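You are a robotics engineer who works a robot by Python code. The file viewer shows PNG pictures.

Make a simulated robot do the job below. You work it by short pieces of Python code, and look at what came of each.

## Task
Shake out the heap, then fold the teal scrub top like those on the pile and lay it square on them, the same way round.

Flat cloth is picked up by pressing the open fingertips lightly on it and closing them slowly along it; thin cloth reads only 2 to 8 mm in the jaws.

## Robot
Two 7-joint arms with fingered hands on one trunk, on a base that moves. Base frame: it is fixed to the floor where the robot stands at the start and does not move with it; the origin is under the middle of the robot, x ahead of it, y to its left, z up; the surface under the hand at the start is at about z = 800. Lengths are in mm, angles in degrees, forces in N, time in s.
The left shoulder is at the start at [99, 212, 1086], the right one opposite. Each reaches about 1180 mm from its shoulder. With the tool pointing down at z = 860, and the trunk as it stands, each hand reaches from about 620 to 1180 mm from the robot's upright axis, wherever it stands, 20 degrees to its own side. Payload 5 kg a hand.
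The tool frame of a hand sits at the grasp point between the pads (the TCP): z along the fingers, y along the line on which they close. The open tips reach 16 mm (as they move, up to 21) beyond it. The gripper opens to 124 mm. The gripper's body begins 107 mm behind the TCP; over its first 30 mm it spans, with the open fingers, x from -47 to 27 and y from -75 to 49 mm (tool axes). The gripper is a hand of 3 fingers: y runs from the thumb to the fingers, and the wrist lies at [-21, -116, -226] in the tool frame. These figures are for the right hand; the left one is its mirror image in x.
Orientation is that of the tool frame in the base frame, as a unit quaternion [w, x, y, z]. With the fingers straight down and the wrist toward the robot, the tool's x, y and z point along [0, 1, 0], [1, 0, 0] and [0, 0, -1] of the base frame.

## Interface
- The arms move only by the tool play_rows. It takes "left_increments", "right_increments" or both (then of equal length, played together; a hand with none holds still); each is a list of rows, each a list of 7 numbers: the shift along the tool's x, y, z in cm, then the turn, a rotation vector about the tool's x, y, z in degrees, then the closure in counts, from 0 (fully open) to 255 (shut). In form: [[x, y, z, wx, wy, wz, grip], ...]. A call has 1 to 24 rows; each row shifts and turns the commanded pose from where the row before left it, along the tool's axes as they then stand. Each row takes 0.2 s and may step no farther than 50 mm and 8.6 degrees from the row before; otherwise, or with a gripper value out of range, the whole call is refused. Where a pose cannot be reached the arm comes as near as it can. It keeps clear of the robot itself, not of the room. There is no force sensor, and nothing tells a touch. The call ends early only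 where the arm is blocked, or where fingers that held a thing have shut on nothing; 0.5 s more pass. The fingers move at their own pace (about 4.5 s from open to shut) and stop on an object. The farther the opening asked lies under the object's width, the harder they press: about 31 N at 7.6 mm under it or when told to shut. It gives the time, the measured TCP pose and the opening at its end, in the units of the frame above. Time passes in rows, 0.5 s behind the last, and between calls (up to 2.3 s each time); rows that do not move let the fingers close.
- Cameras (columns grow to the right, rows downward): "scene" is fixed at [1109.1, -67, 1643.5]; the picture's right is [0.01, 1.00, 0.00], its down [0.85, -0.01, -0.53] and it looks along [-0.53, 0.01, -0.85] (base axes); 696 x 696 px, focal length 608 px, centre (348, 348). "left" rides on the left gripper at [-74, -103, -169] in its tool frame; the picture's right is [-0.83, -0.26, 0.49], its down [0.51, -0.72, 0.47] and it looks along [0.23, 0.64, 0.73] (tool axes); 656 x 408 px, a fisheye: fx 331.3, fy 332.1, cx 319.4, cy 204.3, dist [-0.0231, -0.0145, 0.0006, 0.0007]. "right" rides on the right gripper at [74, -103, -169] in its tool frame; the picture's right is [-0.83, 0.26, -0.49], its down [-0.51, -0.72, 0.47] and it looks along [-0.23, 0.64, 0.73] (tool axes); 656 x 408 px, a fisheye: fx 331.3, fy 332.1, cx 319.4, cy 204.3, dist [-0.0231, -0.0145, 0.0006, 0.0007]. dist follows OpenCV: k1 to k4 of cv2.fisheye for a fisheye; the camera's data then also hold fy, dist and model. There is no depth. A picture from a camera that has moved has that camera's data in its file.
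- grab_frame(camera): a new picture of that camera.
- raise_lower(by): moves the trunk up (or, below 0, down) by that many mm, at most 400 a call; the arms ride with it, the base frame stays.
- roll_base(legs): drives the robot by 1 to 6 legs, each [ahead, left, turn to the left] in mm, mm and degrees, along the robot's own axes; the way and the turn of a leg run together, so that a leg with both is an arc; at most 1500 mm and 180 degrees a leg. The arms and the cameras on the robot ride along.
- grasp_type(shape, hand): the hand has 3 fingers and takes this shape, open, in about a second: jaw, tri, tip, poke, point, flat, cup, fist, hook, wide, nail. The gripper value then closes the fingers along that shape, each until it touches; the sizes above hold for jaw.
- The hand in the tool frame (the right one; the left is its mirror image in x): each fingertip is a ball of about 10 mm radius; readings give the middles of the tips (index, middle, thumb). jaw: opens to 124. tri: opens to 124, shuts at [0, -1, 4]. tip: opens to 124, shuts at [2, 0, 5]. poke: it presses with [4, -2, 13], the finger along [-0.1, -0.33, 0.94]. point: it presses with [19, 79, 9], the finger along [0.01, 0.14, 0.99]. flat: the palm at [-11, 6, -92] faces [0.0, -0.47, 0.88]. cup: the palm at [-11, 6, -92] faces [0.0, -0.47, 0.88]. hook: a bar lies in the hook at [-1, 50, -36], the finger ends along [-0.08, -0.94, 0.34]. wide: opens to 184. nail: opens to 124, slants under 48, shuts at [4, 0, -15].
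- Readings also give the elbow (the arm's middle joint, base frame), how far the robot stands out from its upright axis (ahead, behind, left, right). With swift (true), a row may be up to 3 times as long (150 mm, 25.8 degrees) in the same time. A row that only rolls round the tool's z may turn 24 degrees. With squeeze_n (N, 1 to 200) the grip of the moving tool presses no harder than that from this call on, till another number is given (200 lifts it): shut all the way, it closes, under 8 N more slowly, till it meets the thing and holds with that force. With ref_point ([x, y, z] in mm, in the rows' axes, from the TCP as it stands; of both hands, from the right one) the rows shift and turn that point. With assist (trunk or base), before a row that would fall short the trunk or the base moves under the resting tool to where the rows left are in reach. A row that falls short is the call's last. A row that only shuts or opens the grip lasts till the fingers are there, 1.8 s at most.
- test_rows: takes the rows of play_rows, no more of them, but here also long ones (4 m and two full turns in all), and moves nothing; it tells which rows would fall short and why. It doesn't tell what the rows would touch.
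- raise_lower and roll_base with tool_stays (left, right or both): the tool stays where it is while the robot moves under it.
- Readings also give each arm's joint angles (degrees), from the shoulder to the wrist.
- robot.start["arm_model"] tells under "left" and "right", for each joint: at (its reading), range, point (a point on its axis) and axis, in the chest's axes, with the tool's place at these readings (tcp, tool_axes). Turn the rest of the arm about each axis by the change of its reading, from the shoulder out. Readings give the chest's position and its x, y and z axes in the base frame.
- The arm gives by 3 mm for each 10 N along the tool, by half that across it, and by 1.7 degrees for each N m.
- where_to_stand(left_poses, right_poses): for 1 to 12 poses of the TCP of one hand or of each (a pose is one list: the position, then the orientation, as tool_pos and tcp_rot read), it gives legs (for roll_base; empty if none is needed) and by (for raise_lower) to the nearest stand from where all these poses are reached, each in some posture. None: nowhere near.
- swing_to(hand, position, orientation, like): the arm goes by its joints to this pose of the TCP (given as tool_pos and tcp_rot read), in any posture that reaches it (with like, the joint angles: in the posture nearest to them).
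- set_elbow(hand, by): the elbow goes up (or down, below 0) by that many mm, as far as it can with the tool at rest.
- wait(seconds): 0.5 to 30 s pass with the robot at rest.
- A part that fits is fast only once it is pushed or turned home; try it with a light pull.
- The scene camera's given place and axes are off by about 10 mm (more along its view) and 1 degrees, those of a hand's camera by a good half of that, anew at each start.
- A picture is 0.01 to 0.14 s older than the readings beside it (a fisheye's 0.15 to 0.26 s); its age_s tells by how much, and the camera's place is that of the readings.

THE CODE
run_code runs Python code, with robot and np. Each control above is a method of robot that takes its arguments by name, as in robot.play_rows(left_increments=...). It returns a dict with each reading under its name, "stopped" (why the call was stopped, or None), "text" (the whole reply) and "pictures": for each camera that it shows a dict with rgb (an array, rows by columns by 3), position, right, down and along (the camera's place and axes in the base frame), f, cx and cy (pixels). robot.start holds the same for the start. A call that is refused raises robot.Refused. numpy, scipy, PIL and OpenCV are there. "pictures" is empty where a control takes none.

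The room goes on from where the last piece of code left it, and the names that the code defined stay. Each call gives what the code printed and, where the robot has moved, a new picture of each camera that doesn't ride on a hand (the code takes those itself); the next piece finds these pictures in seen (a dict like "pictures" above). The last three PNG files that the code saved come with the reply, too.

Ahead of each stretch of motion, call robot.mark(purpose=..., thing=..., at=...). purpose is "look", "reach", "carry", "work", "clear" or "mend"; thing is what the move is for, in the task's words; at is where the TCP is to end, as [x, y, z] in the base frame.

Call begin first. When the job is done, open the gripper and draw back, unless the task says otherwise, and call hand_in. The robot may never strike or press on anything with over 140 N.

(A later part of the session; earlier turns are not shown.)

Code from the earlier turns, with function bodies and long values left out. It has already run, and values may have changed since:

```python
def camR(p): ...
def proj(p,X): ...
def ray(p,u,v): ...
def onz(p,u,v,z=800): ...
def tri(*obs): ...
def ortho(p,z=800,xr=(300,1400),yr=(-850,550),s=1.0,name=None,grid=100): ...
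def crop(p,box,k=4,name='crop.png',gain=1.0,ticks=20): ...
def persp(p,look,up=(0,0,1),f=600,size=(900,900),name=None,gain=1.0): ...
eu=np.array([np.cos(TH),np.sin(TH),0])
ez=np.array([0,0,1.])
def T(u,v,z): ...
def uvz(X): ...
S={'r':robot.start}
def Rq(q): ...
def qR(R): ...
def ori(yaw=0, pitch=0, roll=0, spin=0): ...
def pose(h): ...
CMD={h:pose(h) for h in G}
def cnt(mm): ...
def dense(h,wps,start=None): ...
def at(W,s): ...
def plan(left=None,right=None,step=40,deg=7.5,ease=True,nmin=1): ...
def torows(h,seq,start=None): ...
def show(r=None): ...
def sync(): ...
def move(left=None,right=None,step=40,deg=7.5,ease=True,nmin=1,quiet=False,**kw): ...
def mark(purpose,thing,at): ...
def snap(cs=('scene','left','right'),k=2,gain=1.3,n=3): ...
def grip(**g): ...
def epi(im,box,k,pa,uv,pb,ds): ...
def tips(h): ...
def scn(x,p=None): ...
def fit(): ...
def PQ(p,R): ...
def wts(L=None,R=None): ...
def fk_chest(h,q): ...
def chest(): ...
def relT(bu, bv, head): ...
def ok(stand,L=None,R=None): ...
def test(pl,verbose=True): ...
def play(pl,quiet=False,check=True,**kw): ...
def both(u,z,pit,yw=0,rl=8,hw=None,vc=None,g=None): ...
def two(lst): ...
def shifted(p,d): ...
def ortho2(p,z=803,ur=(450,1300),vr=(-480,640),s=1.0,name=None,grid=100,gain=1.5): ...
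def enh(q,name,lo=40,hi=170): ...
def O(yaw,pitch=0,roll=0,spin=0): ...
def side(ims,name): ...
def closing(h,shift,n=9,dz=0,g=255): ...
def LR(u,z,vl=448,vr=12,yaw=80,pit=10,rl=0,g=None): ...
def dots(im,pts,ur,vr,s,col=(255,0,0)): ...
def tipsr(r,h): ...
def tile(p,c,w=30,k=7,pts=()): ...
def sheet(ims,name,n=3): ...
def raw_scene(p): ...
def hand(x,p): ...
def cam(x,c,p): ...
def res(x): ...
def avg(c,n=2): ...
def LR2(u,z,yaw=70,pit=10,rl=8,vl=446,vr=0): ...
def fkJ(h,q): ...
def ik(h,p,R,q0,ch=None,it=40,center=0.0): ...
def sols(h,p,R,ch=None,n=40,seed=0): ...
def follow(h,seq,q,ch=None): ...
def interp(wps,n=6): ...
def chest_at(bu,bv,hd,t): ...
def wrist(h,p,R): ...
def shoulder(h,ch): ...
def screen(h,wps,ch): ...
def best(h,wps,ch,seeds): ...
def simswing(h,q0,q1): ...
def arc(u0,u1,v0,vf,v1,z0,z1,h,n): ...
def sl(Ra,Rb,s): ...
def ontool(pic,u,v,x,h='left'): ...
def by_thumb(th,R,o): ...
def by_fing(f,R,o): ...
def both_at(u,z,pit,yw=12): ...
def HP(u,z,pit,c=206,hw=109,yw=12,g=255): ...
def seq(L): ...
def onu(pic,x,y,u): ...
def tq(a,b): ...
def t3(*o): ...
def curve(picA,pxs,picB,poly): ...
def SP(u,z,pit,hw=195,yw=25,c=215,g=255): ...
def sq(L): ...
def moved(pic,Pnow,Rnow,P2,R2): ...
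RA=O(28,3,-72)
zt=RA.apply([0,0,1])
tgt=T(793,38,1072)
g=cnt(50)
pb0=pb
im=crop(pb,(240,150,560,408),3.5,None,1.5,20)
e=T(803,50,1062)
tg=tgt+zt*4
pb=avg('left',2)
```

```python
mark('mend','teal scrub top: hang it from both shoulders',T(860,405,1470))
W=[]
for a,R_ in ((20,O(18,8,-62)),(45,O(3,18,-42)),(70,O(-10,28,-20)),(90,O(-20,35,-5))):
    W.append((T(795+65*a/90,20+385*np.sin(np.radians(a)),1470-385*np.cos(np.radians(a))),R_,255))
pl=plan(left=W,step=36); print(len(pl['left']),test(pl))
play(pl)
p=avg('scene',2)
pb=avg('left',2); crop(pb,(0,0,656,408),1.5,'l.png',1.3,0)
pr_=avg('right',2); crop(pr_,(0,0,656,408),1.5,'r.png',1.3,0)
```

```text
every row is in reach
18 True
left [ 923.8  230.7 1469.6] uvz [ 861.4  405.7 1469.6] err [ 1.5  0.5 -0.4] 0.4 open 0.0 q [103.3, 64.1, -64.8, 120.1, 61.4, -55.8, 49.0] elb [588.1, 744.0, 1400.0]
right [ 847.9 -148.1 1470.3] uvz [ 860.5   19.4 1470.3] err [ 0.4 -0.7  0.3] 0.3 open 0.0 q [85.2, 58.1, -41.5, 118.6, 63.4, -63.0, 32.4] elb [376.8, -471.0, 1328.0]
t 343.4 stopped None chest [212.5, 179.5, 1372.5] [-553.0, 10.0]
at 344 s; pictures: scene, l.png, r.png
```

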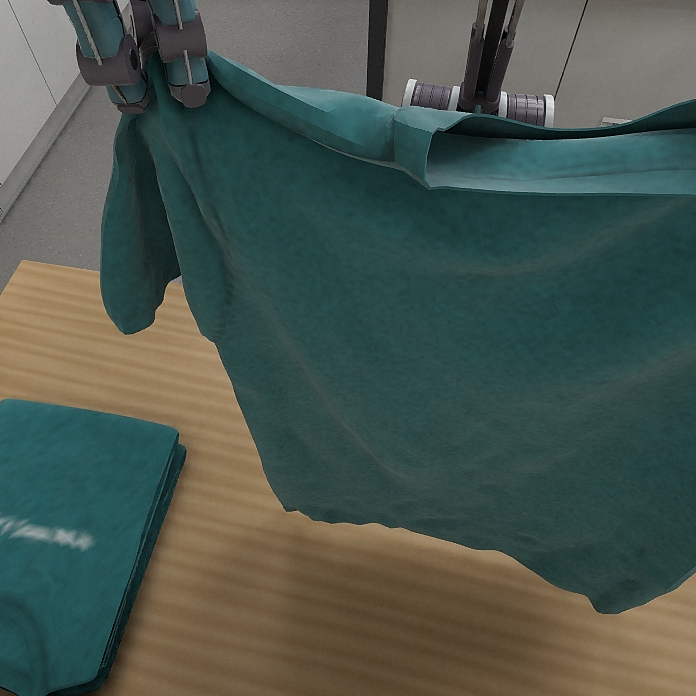

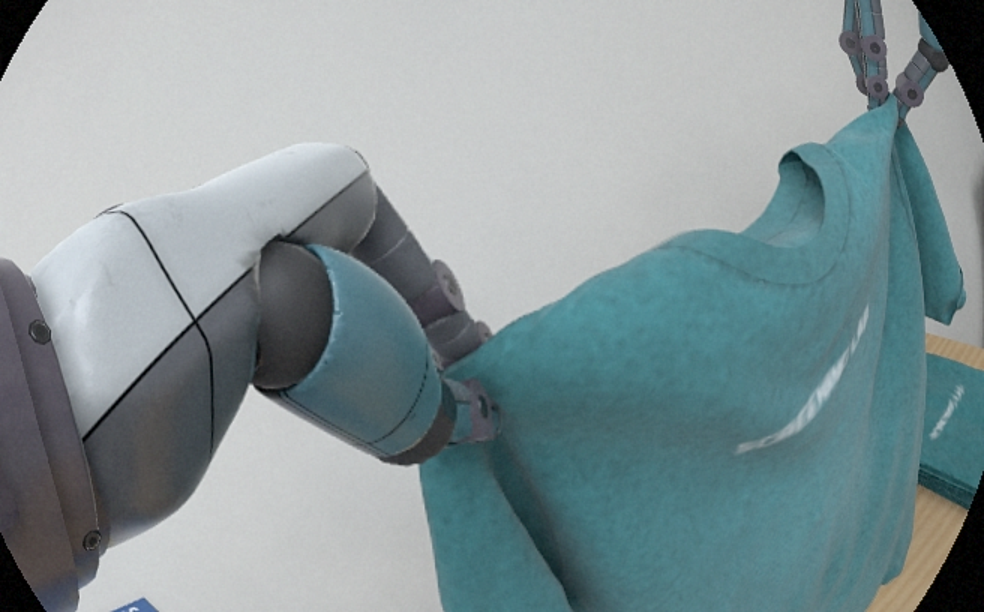

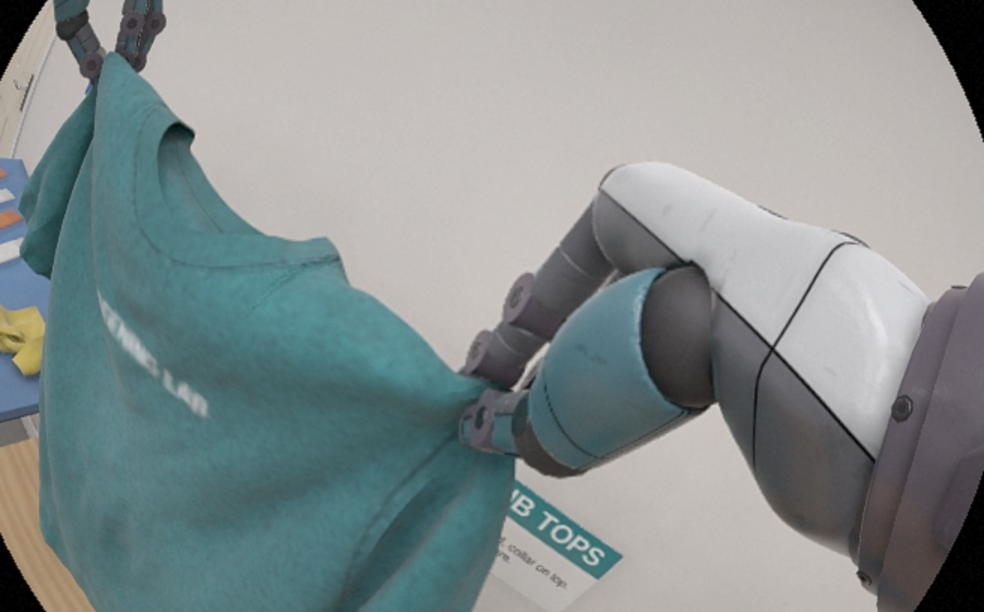

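```python
for u in (840,870,900): print(u,[onu(p,*px,u) for px in ((288,511),(420,530),(605,613))])
print(t3((p,288,511),(pb,596,388)),t3((p,605,613),(pr_,35,365)))
ph1=[(1020,1465,42,200,22,215),(1165,1450,50,203,22,215),(1150,1405,50,203,22,215),(1050,1350,42,203,22,215),(955,1290,34,203,22,215),(850,1205,26,203,22,215)]
pl=plan(**sq(ph1),step=32); print(len(pl['left']),test(pl))
ph3=[(700+72,1095,22,203,22,215),(625+72,1000,20,203,22,215),(560+72,900,20,203,22,215),(524+72,832,20,203,22,215)]
print(test(plan(**sq(ph1+ph3),step=32)))
```

```text
840 [array([840. ,  13.9, 726.1]), array([840. , 214.4, 743.4]), array([840. , 599.5, 411.5])]
870 [array([870. ,  29.1, 831.3]), array([870. , 206.6, 846.6]), array([870. , 547.7, 552.7])]
900 [array([900. ,  44.2, 936.5]), array([900. , 198.8, 949.8]), array([900. , 495.9, 693.8])]
(array([865.1,  31.5, 795.3]), [9.0, 9.0]) (array([902. , 479. , 662.9]), [27.2, 27.2])
every row is in reach
24 True
every row is in reach
True
at 345 s; pictures: scene
```

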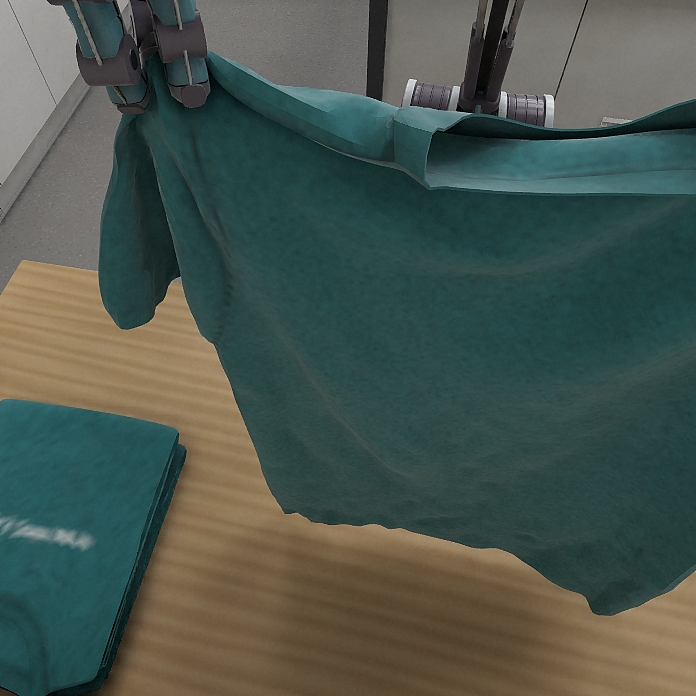

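```python
mark('mend','teal scrub top: lay it out flat, front down',T(955,418,1290))
play(plan(**sq([(1020,1468,42,200,22,215),(1165,1455,50,203,22,215)]),step=24),quiet=True)
play(plan(**sq([(1150,1412,50,203,22,215),(1050,1352,42,203,22,215),(955,1290,34,203,22,215)]),step=26))
p=avg('scene',2)
pb=avg('left',2); crop(pb,(0,0,656,408),1.5,'l.png',1.3,0)
pr_=avg('right',2); crop(pr_,(0,0,656,408),1.5,'r.png',1.3,0)
```

```text
left [1018.3  224.8 1290. ] uvz [ 955.2  418.3 1290. ] err [ 0.3  0.3 -0. ] 0.3 open 0.0 q [85.6, 60.9, -67.6, 112.2, 46.0, -41.3, 43.7] elb [605.1, 726.1, 1322.1]
right [ 939.2 -174.7 1290.1] uvz [ 955.2   11.1 1290.1] err [ 0.1 -1.   0.1] 0.3 open 0.0 q [68.7, 54.5, -45.0, 111.9, 46.9, -50.0, 31.9] elb [379.1, -452.1, 1240.0]
t 352.9 stopped None chest [211.6, 179.9, 1373.4] [-553.0, 10.0]
at 354 s; pictures: scene, l.png, r.png
```

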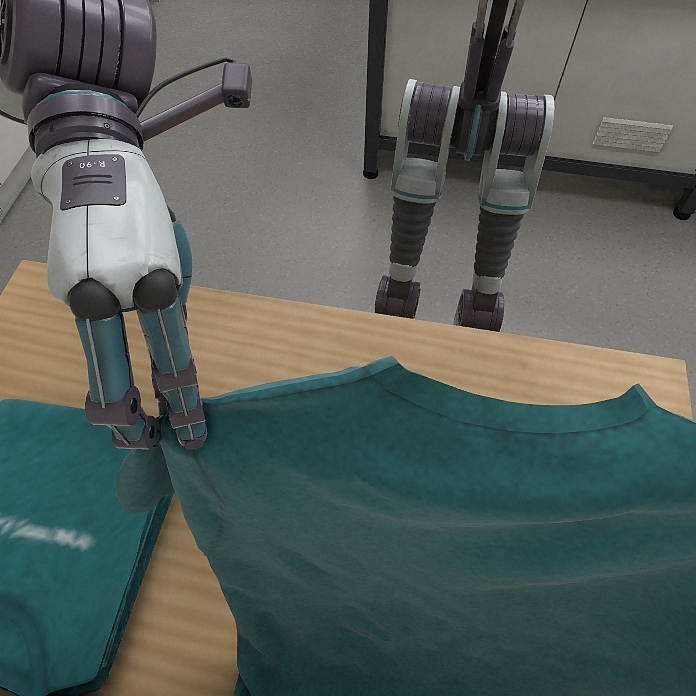

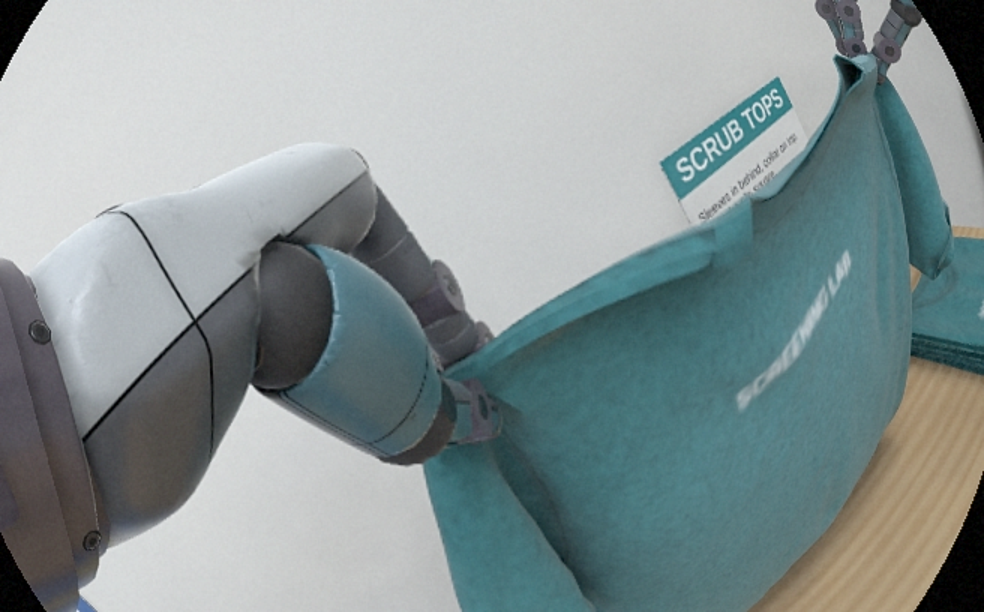

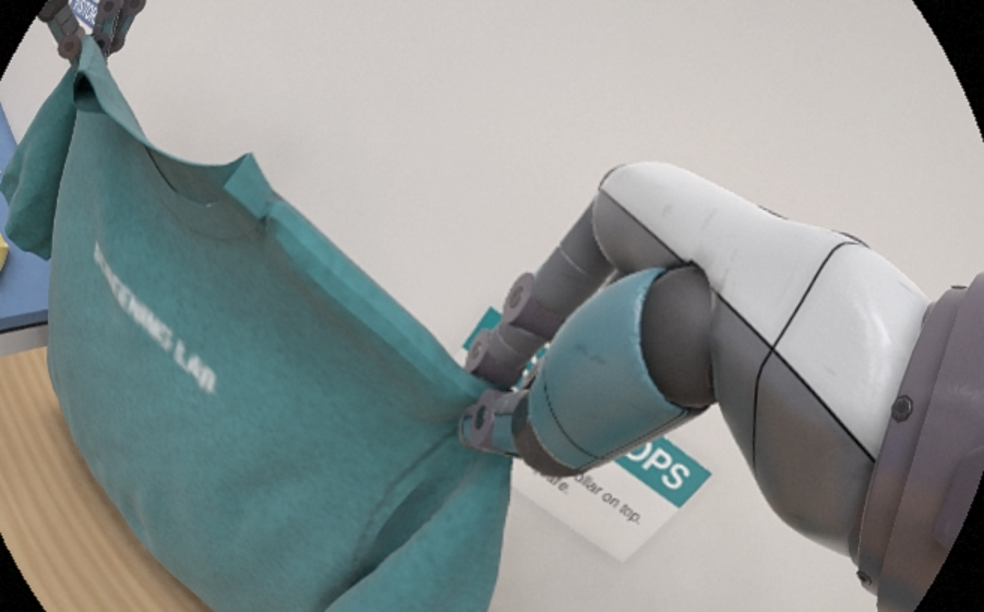

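```python
mark('mend','teal scrub top: lay it out flat, front down',T(625,418,1000))
play(plan(**sq([(862,1200,26,203,22,215)]),step=26),quiet=True)
r=robot.roll_base(legs=[[-72,0,0]]); S['r']=r; sync(); print(r['robot x, y, heading'],uvz(CMD['left'][0]),uvz(CMD['right'][0]))
play(plan(**sq([(712,1095,22,203,22,215),(635,1000,20,203,22,215)]),step=26))
p=avg('scene',2)
pb=avg('left',2); crop(pb,(0,0,656,408),1.5,'l.png',1.3,0)
pr_=avg('right',2); crop(pr_,(0,0,656,408),1.5,'r.png',1.3,0)
ortho2(p,808,(450,1200),(-480,640),1.0,'o.png')
```

```text
[148.6, 191.9, -11.3] [ 787.7  418.6 1199.7] [ 788.    12.  1199.5]
left [ 704.3  286.3 1000.4] uvz [ 635.3  417.6 1000.4] err [ 0.2 -0.4  0.4] 0.2 open 0.0 q [54.9, 73.8, -73.6, 136.3, 10.5, -44.8, 68.0] elb [413.0, 813.9, 1261.1]
right [ 624.9 -111.8 1000. ] uvz [ 634.7   11.7 1000. ] err [-0.3 -0.2 -0. ] 0.2 open 0.0 q [32.3, 70.0, -48.0, 135.9, 16.7, -45.9, 55.5] elb [123.0, -468.1, 1206.9]
t 360.6 stopped None chest [138.7, 194.8, 1373.9] [-553.0, 10.0]
at 362 s; pictures: scene, l.png, r.png, o.png
```

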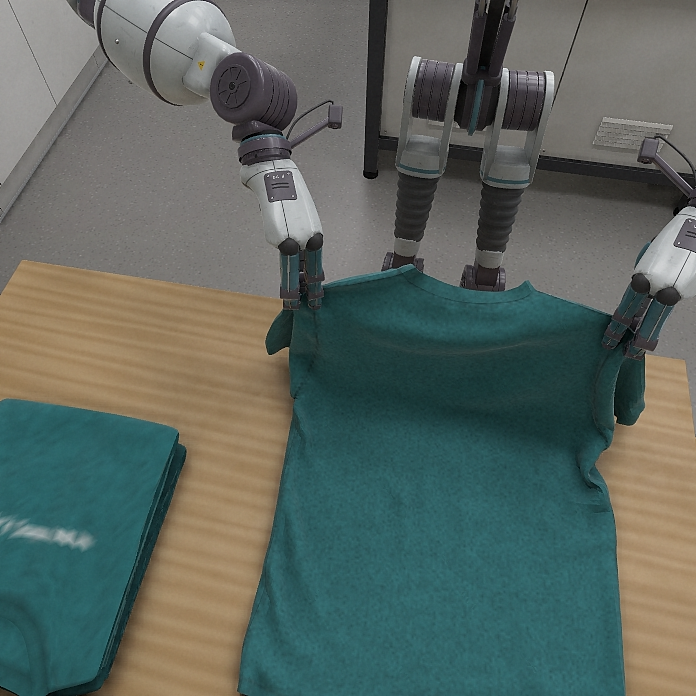

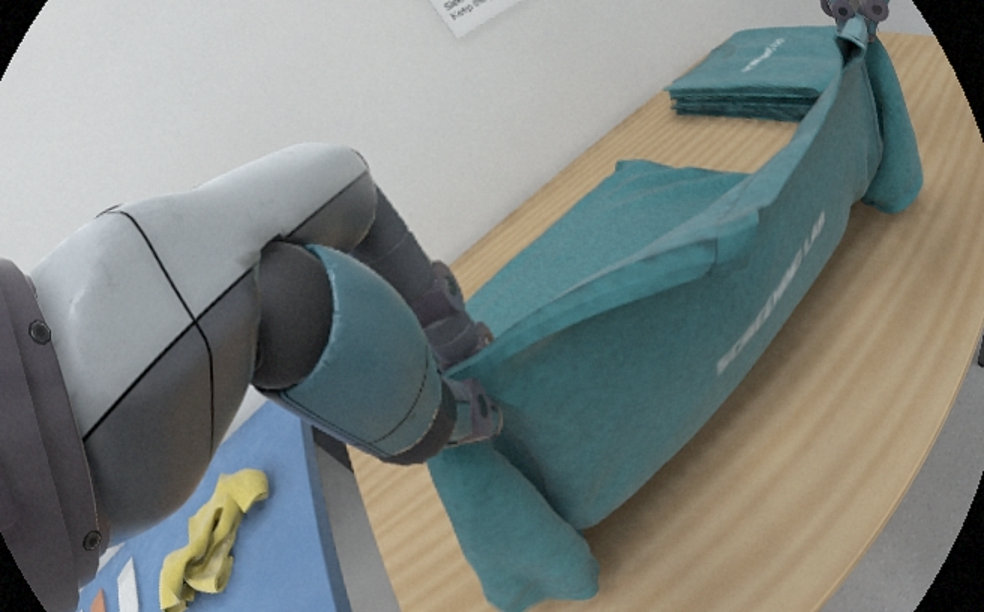

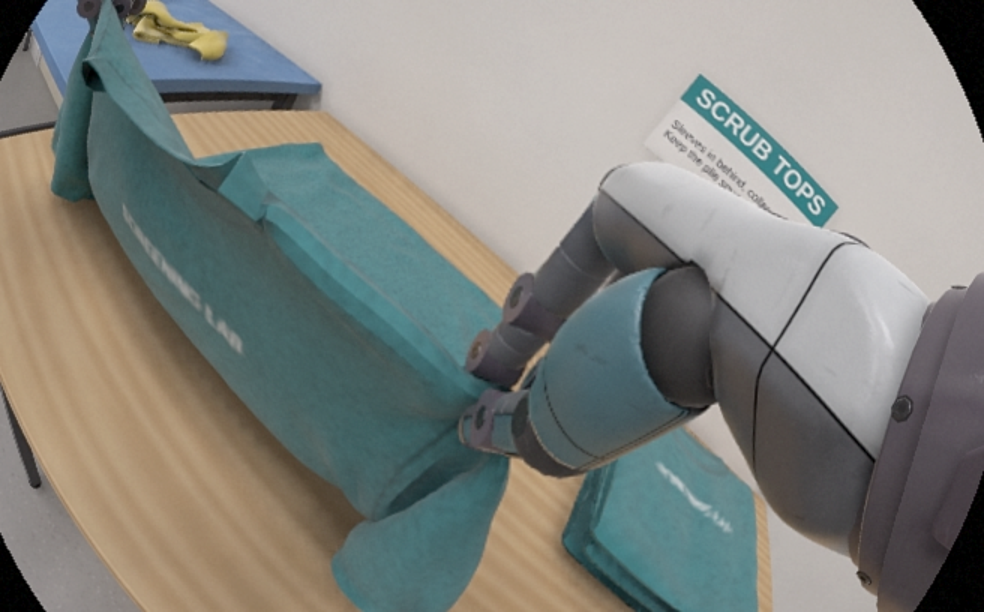

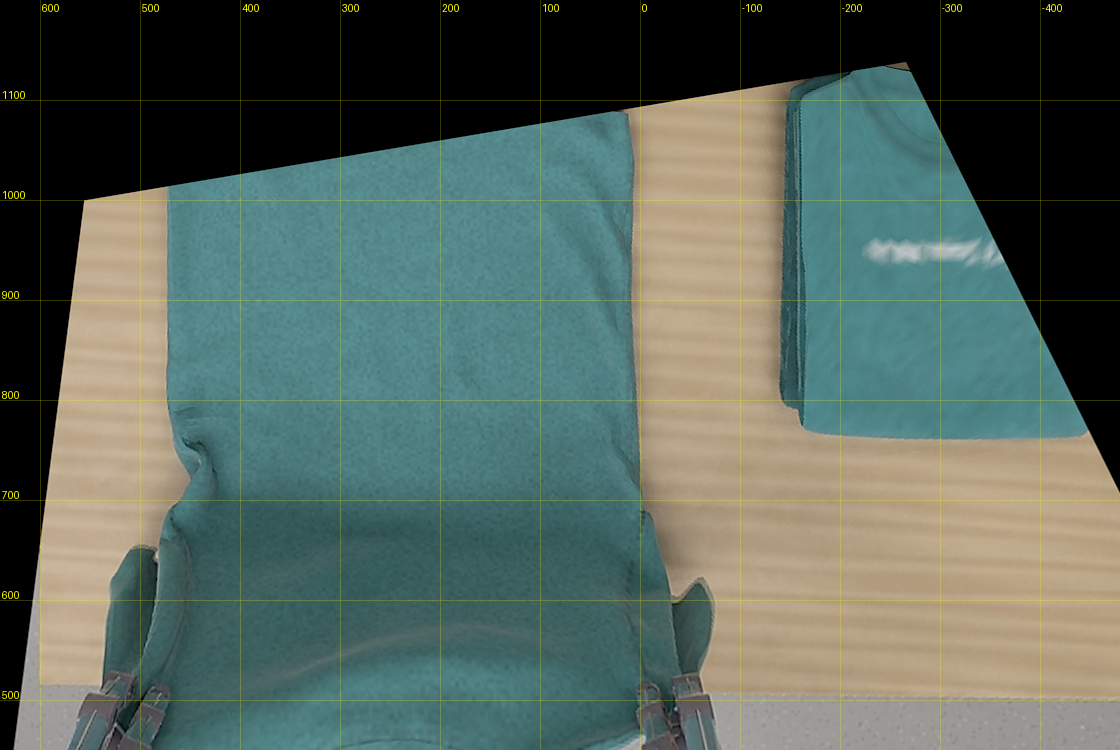

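```python
a=ortho2(pb,806,(850,1260),(-60,540),1.3,None,50)
b=ortho2(pr_,806,(850,1260),(-60,540),1.3,None,50)
side([a,b],'o2.png')
crop(pb,(380,80,520,180),7,'l.png',1.4,20); crop(pr_,(120,70,360,230),4,'r.png',1.4,20)
```

```text
at 362 s; pictures: o2.png, l.png, r.png
```

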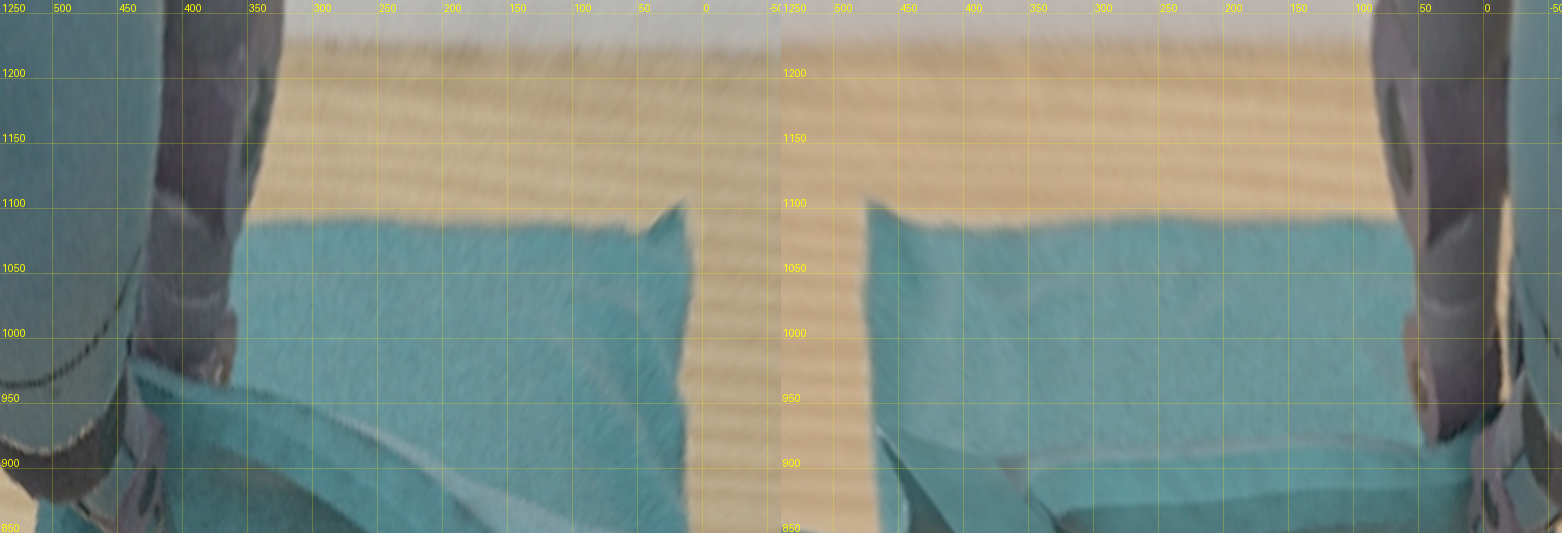

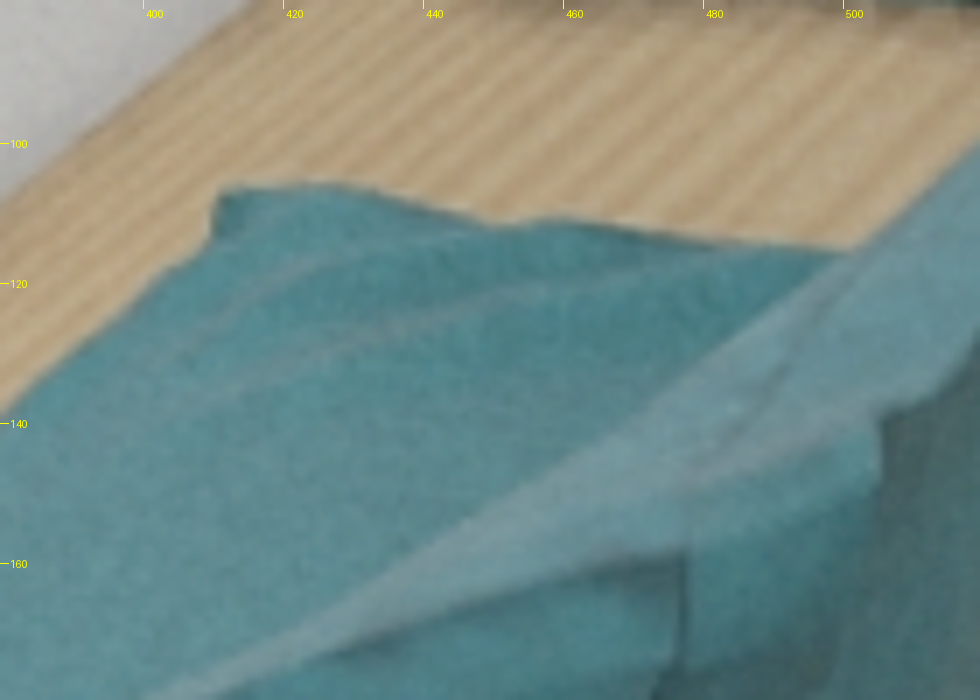

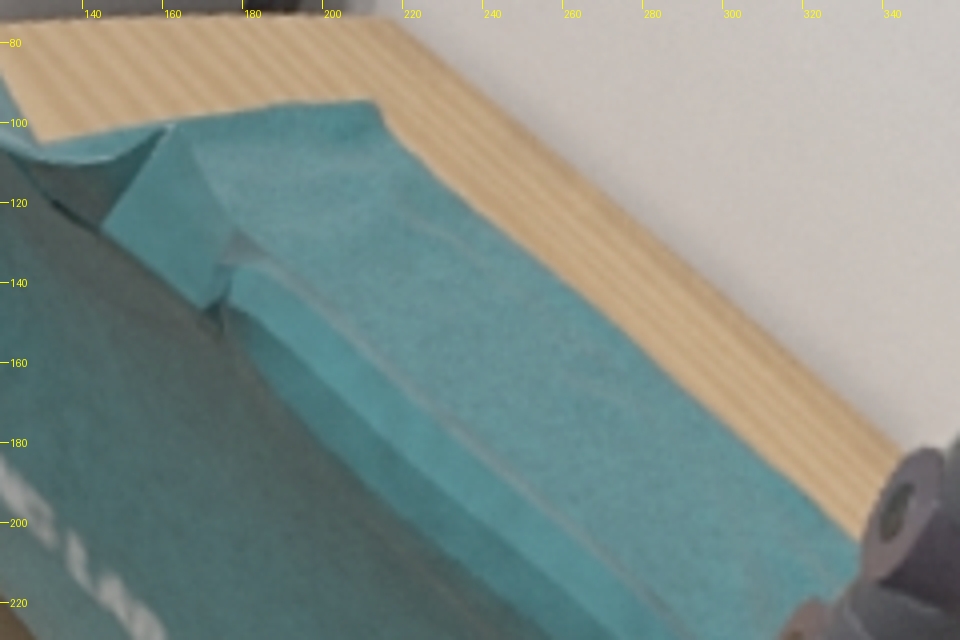

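```python
L=[(622,998,18,203,22,238),(560,915,14,203,24,238),(520,860,10,203,26,238),(503,826,8,203,28,238)]
pl=plan(**sq(L),step=24); print(test(pl))
mark('mend','teal scrub top: lay it out flat, front down',T(503,441,826))
play(pl)
p=avg('scene',3)
pb=avg('left',2); crop(pb,(0,0,656,408),1.5,'l.png',1.3,0)
pr_=avg('right',2); crop(pr_,(0,0,656,408),1.5,'r.png',1.3,0)
ortho2(p,808,(400,1150),(-200,640),1.3,'o.png',50)
```

```text
every row is in reach
True
left [578.6 334.6 826.4] uvz [502.6 440.6 826.4] err [-0.5 -0.3  0.4] 0.1 open 0.0 q [41.1, 74.8, -82.9, 132.3, -3.2, -38.1, 69.5] elb [377.0, 824.1, 1235.9]
right [500.  -63.4 826.2] uvz [502.8  34.9 826.2] err [-0.2 -0.   0.2] 0.2 open 0.0 q [19.2, 66.5, -57.6, 133.1, 4.3, -43.9, 54.1] elb [87.0, -446.0, 1158.0]
t 366.5 stopped None chest [139.0, 194.7, 1373.4] [-553.0, 10.0]
at 368 s; pictures: scene, l.png, r.png, o.png
```

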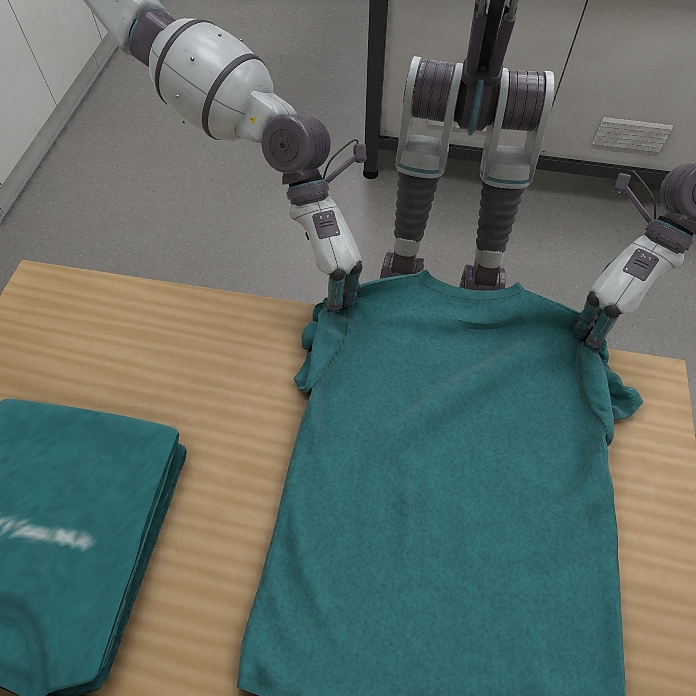

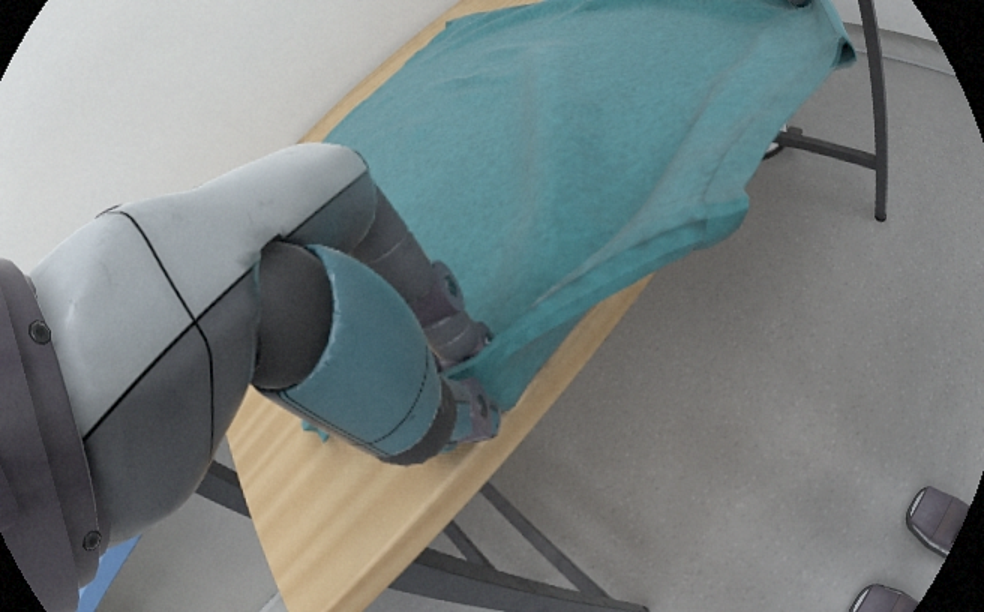

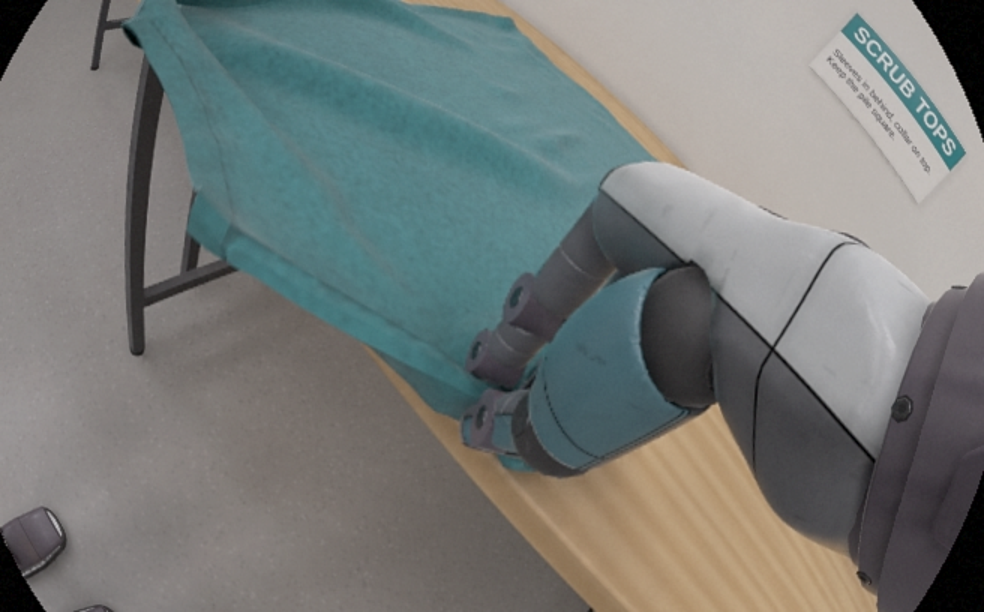

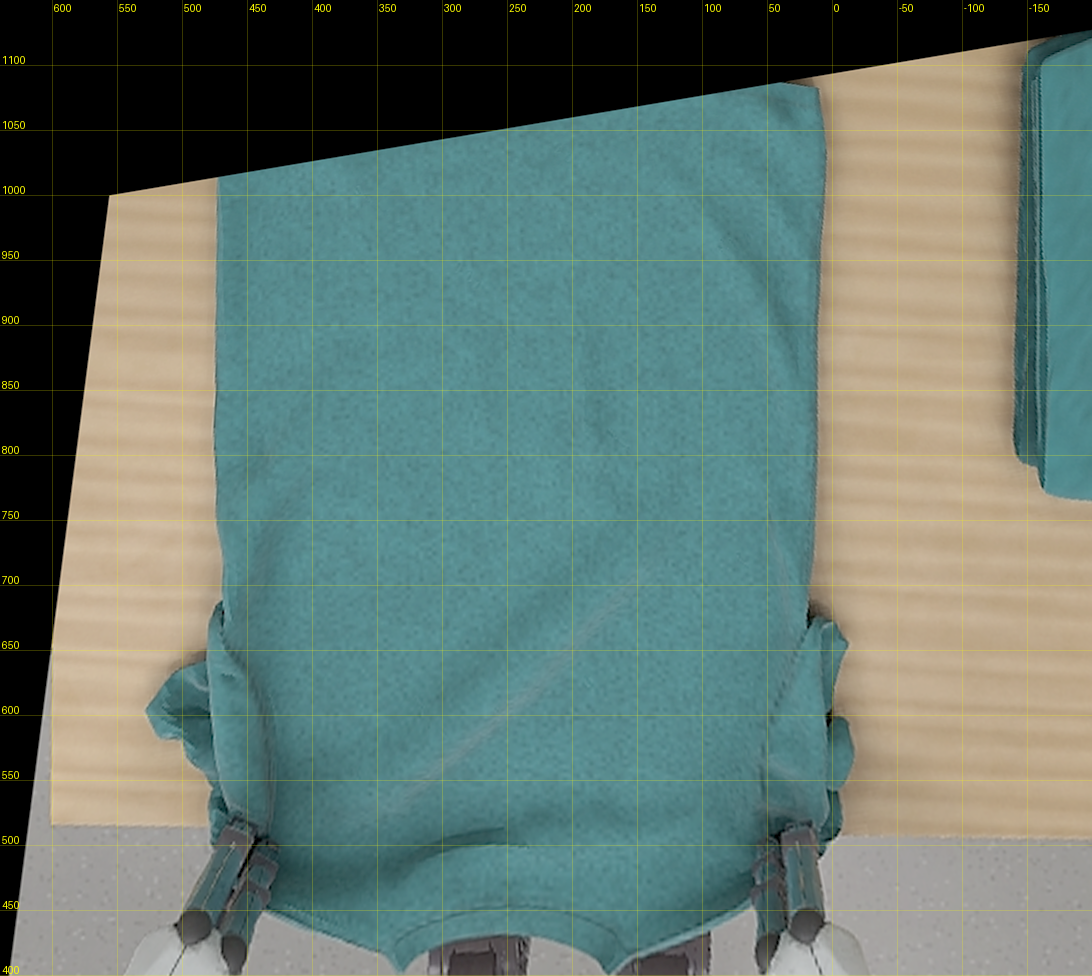

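```python
p=avg('scene',6)
a=crop(p,(280,285,370,410),7,None,1.6,10); b=crop(p,(570,325,660,450),7,None,1.6,10)
side([a,b],'c.png')
```

```text
at 368 s; pictures: c.png
```

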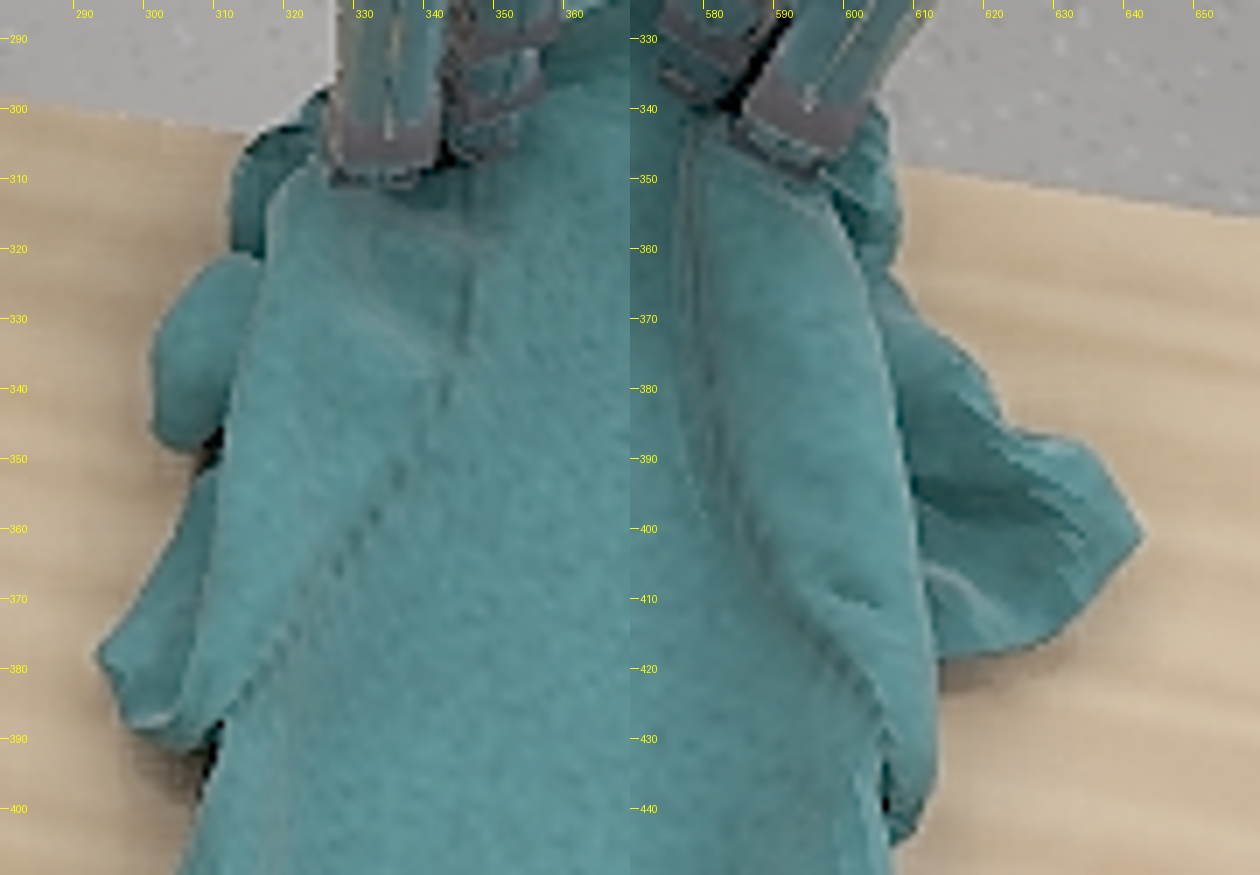

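```python
mark('mend','teal scrub top: free the sleeves and lay the shoulders down',T(538,441,826))
L=[(560,905,14,203,24,238),(650,990,18,203,20,238),(728,1012,20,203,15,238)]
play(plan(**sq(L),step=28),quiet=True)
L=[(700,975,20,203,15,238),(610,890,16,203,18,238),(560,846,12,203,20,238),(538,826,10,203,22,238)]
play(plan(**sq(L),step=24))
p=avg('scene',4)
ortho2(p,808,(400,1150),(-200,640),1.3,'o.png',50)
a=crop(p,(270,300,380,440),6,None,1.6,10); b=crop(p,(570,335,680,475),6,None,1.6,10)
side([a,b],'c.png')
```

```text
left [614.1 328.  824.8] uvz [538.7 441.  824.8] err [ 0.7 -0.1 -1.2] 0.2 open 0.0 q [40.4, 72.0, -80.3, 130.2, -5.6, -42.2, 75.0] elb [386.0, 813.8, 1217.1]
right [534.9 -71.  825.5] uvz [538.5  34.2 825.5] err [ 0.3 -0.8 -0.5] 0.2 open 0.0 q [19.9, 63.4, -55.9, 130.9, 1.5, -47.2, 58.6] elb [97.0, -436.0, 1136.1]
t 375.0 stopped None chest [139.8, 194.4, 1372.9] [-553.0, 10.0]
at 375 s; pictures: scene, o.png, c.png
```

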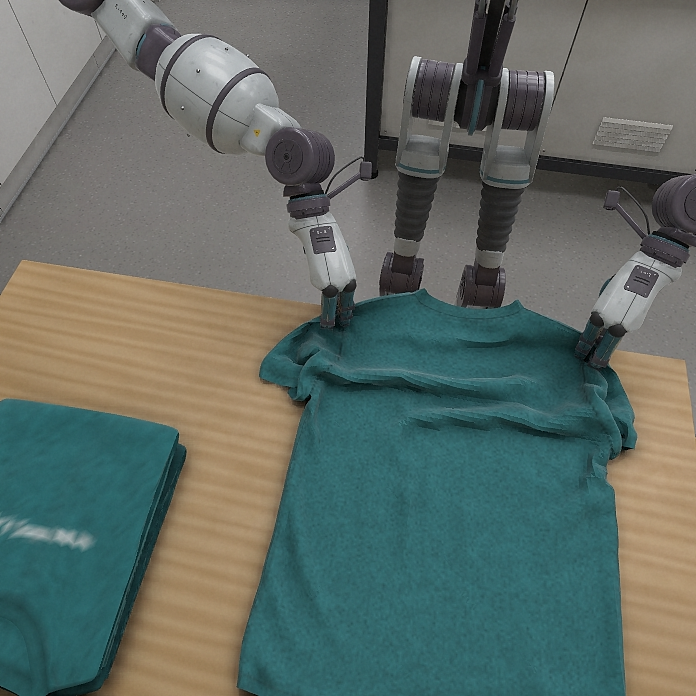

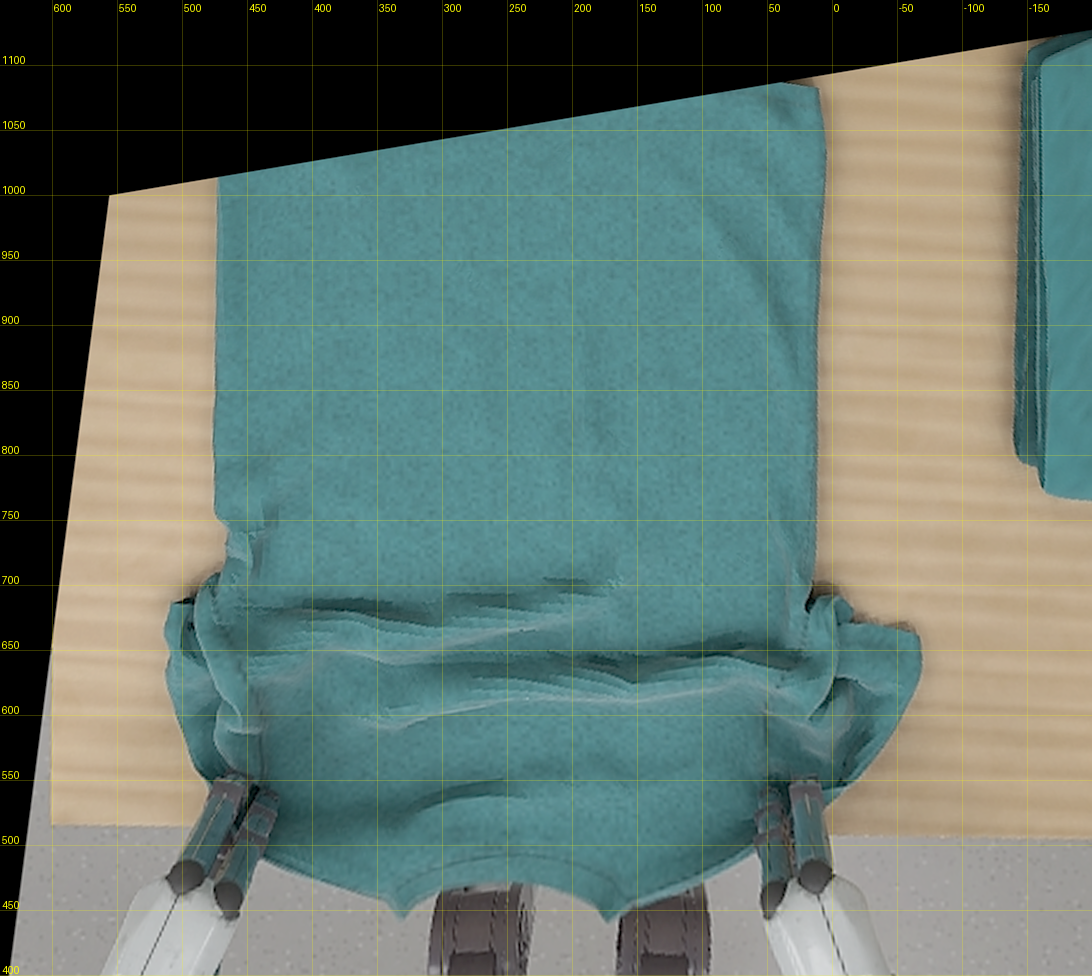

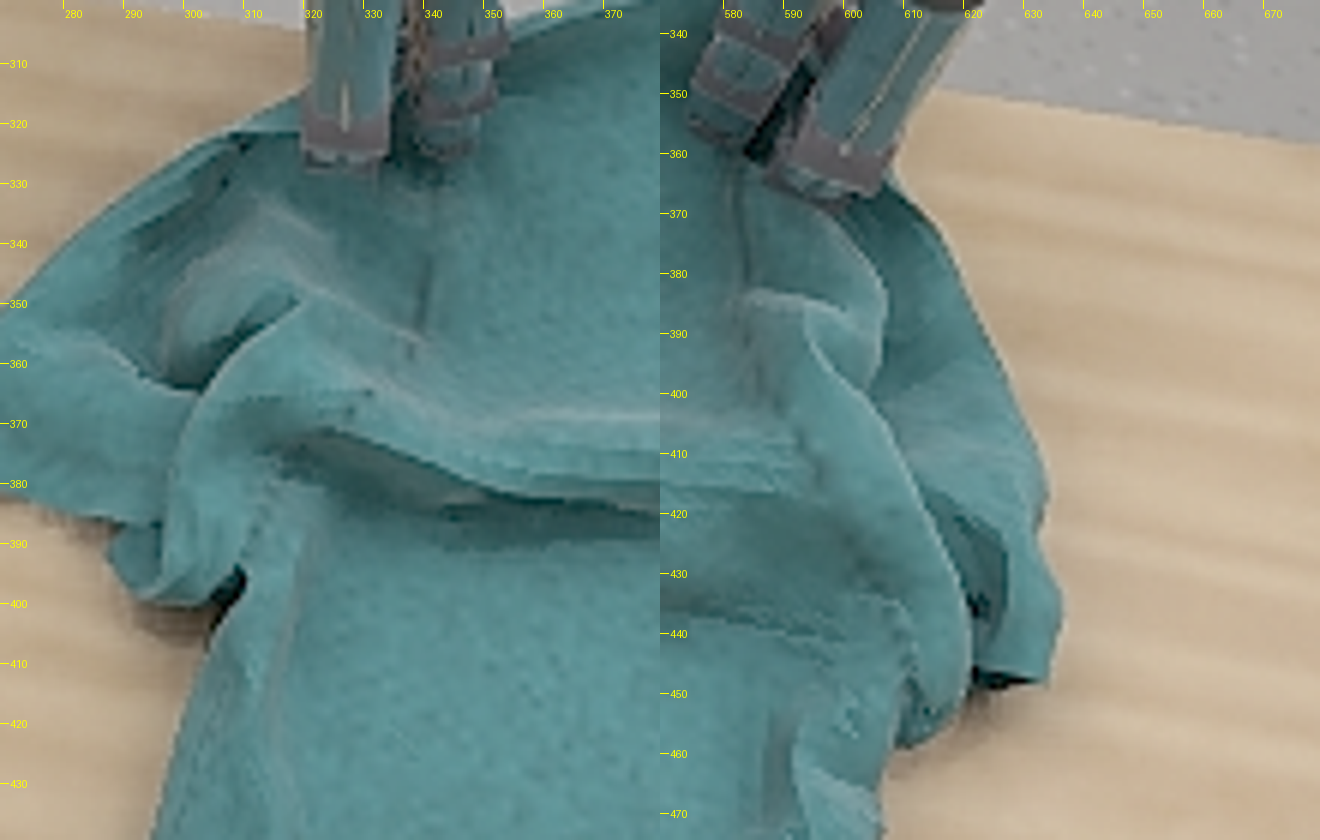

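```python
mark('clear','teal scrub top: let go of the shoulders',T(600,450,940))
g=cnt(32); RL=CMD['left'][1]; RR=CMD['right'][1]; pL=CMD['left'][0]; pR=CMD['right'][0]
play({'left':[(pL-eu*2*i-ez*0.5*i,RL,g) for i in range(1,7)],'right':[(pR-eu*2*i-ez*0.5*i,RR,g) for i in range(1,7)]},quiet=True)
g=cnt(44)
move(left=[(T(522,443,860),RL,cnt(34)),(T(600,450,930),O(-35,10,3),g),(T(820,462,945),O(-60,10,8),g)],right=[(T(522,33,860),RR,cnt(34)),(T(600,28,930),O(35,10,-3),g),(T(820,20,945),O(60,10,-8),g)],step=[22,40,45],quiet=True)
mark('reach','teal scrub top: both hem corners',T(1020,462,945))
r=robot.roll_base(legs=[[205,20,0]]); S['r']=r; sync(); show(); print(r['robot x, y, heading'],uvz(np.array([*r['robot x, y, heading'][:2],0])))
p=avg('scene',2); pb=avg('left',3); pr_=avg('right',3)
a=ortho2(pb,806,(900,1260),(160,560),2,None,50); b=ortho2(pr_,806,(900,1260),(-80,320),2,None,50)
side([a,b],'o2.png')
ortho2(p,808,(400,1150),(-200,640),1.3,'o.png',50)
```

```text
left [1100.9  268.4  944.8] uvz [1027.8  477.1  944.8] err [0. 0. 0.] 0.0 open 42.6 q [79.3, 59.1, -89.9, 94.6, 100.9, -29.5, -41.2] elb [741.1, 707.2, 1275.9]
right [1013.2 -165.1  945.5] uvz [1026.    34.8  945.5] err [0. 0. 0.] 0.0 open 41.2 q [62.8, 53.4, -66.7, 96.0, 84.6, -39.6, -32.8] elb [500.9, -448.1, 1197.0]
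t 382.7 stopped None chest [344.0, 172.2, 1373.6] [-553.0, 10.0]
[349.9, 171.6, -11.5] [309.9 236.3   0. ]
at 383 s; pictures: scene, o2.png, o.png
```

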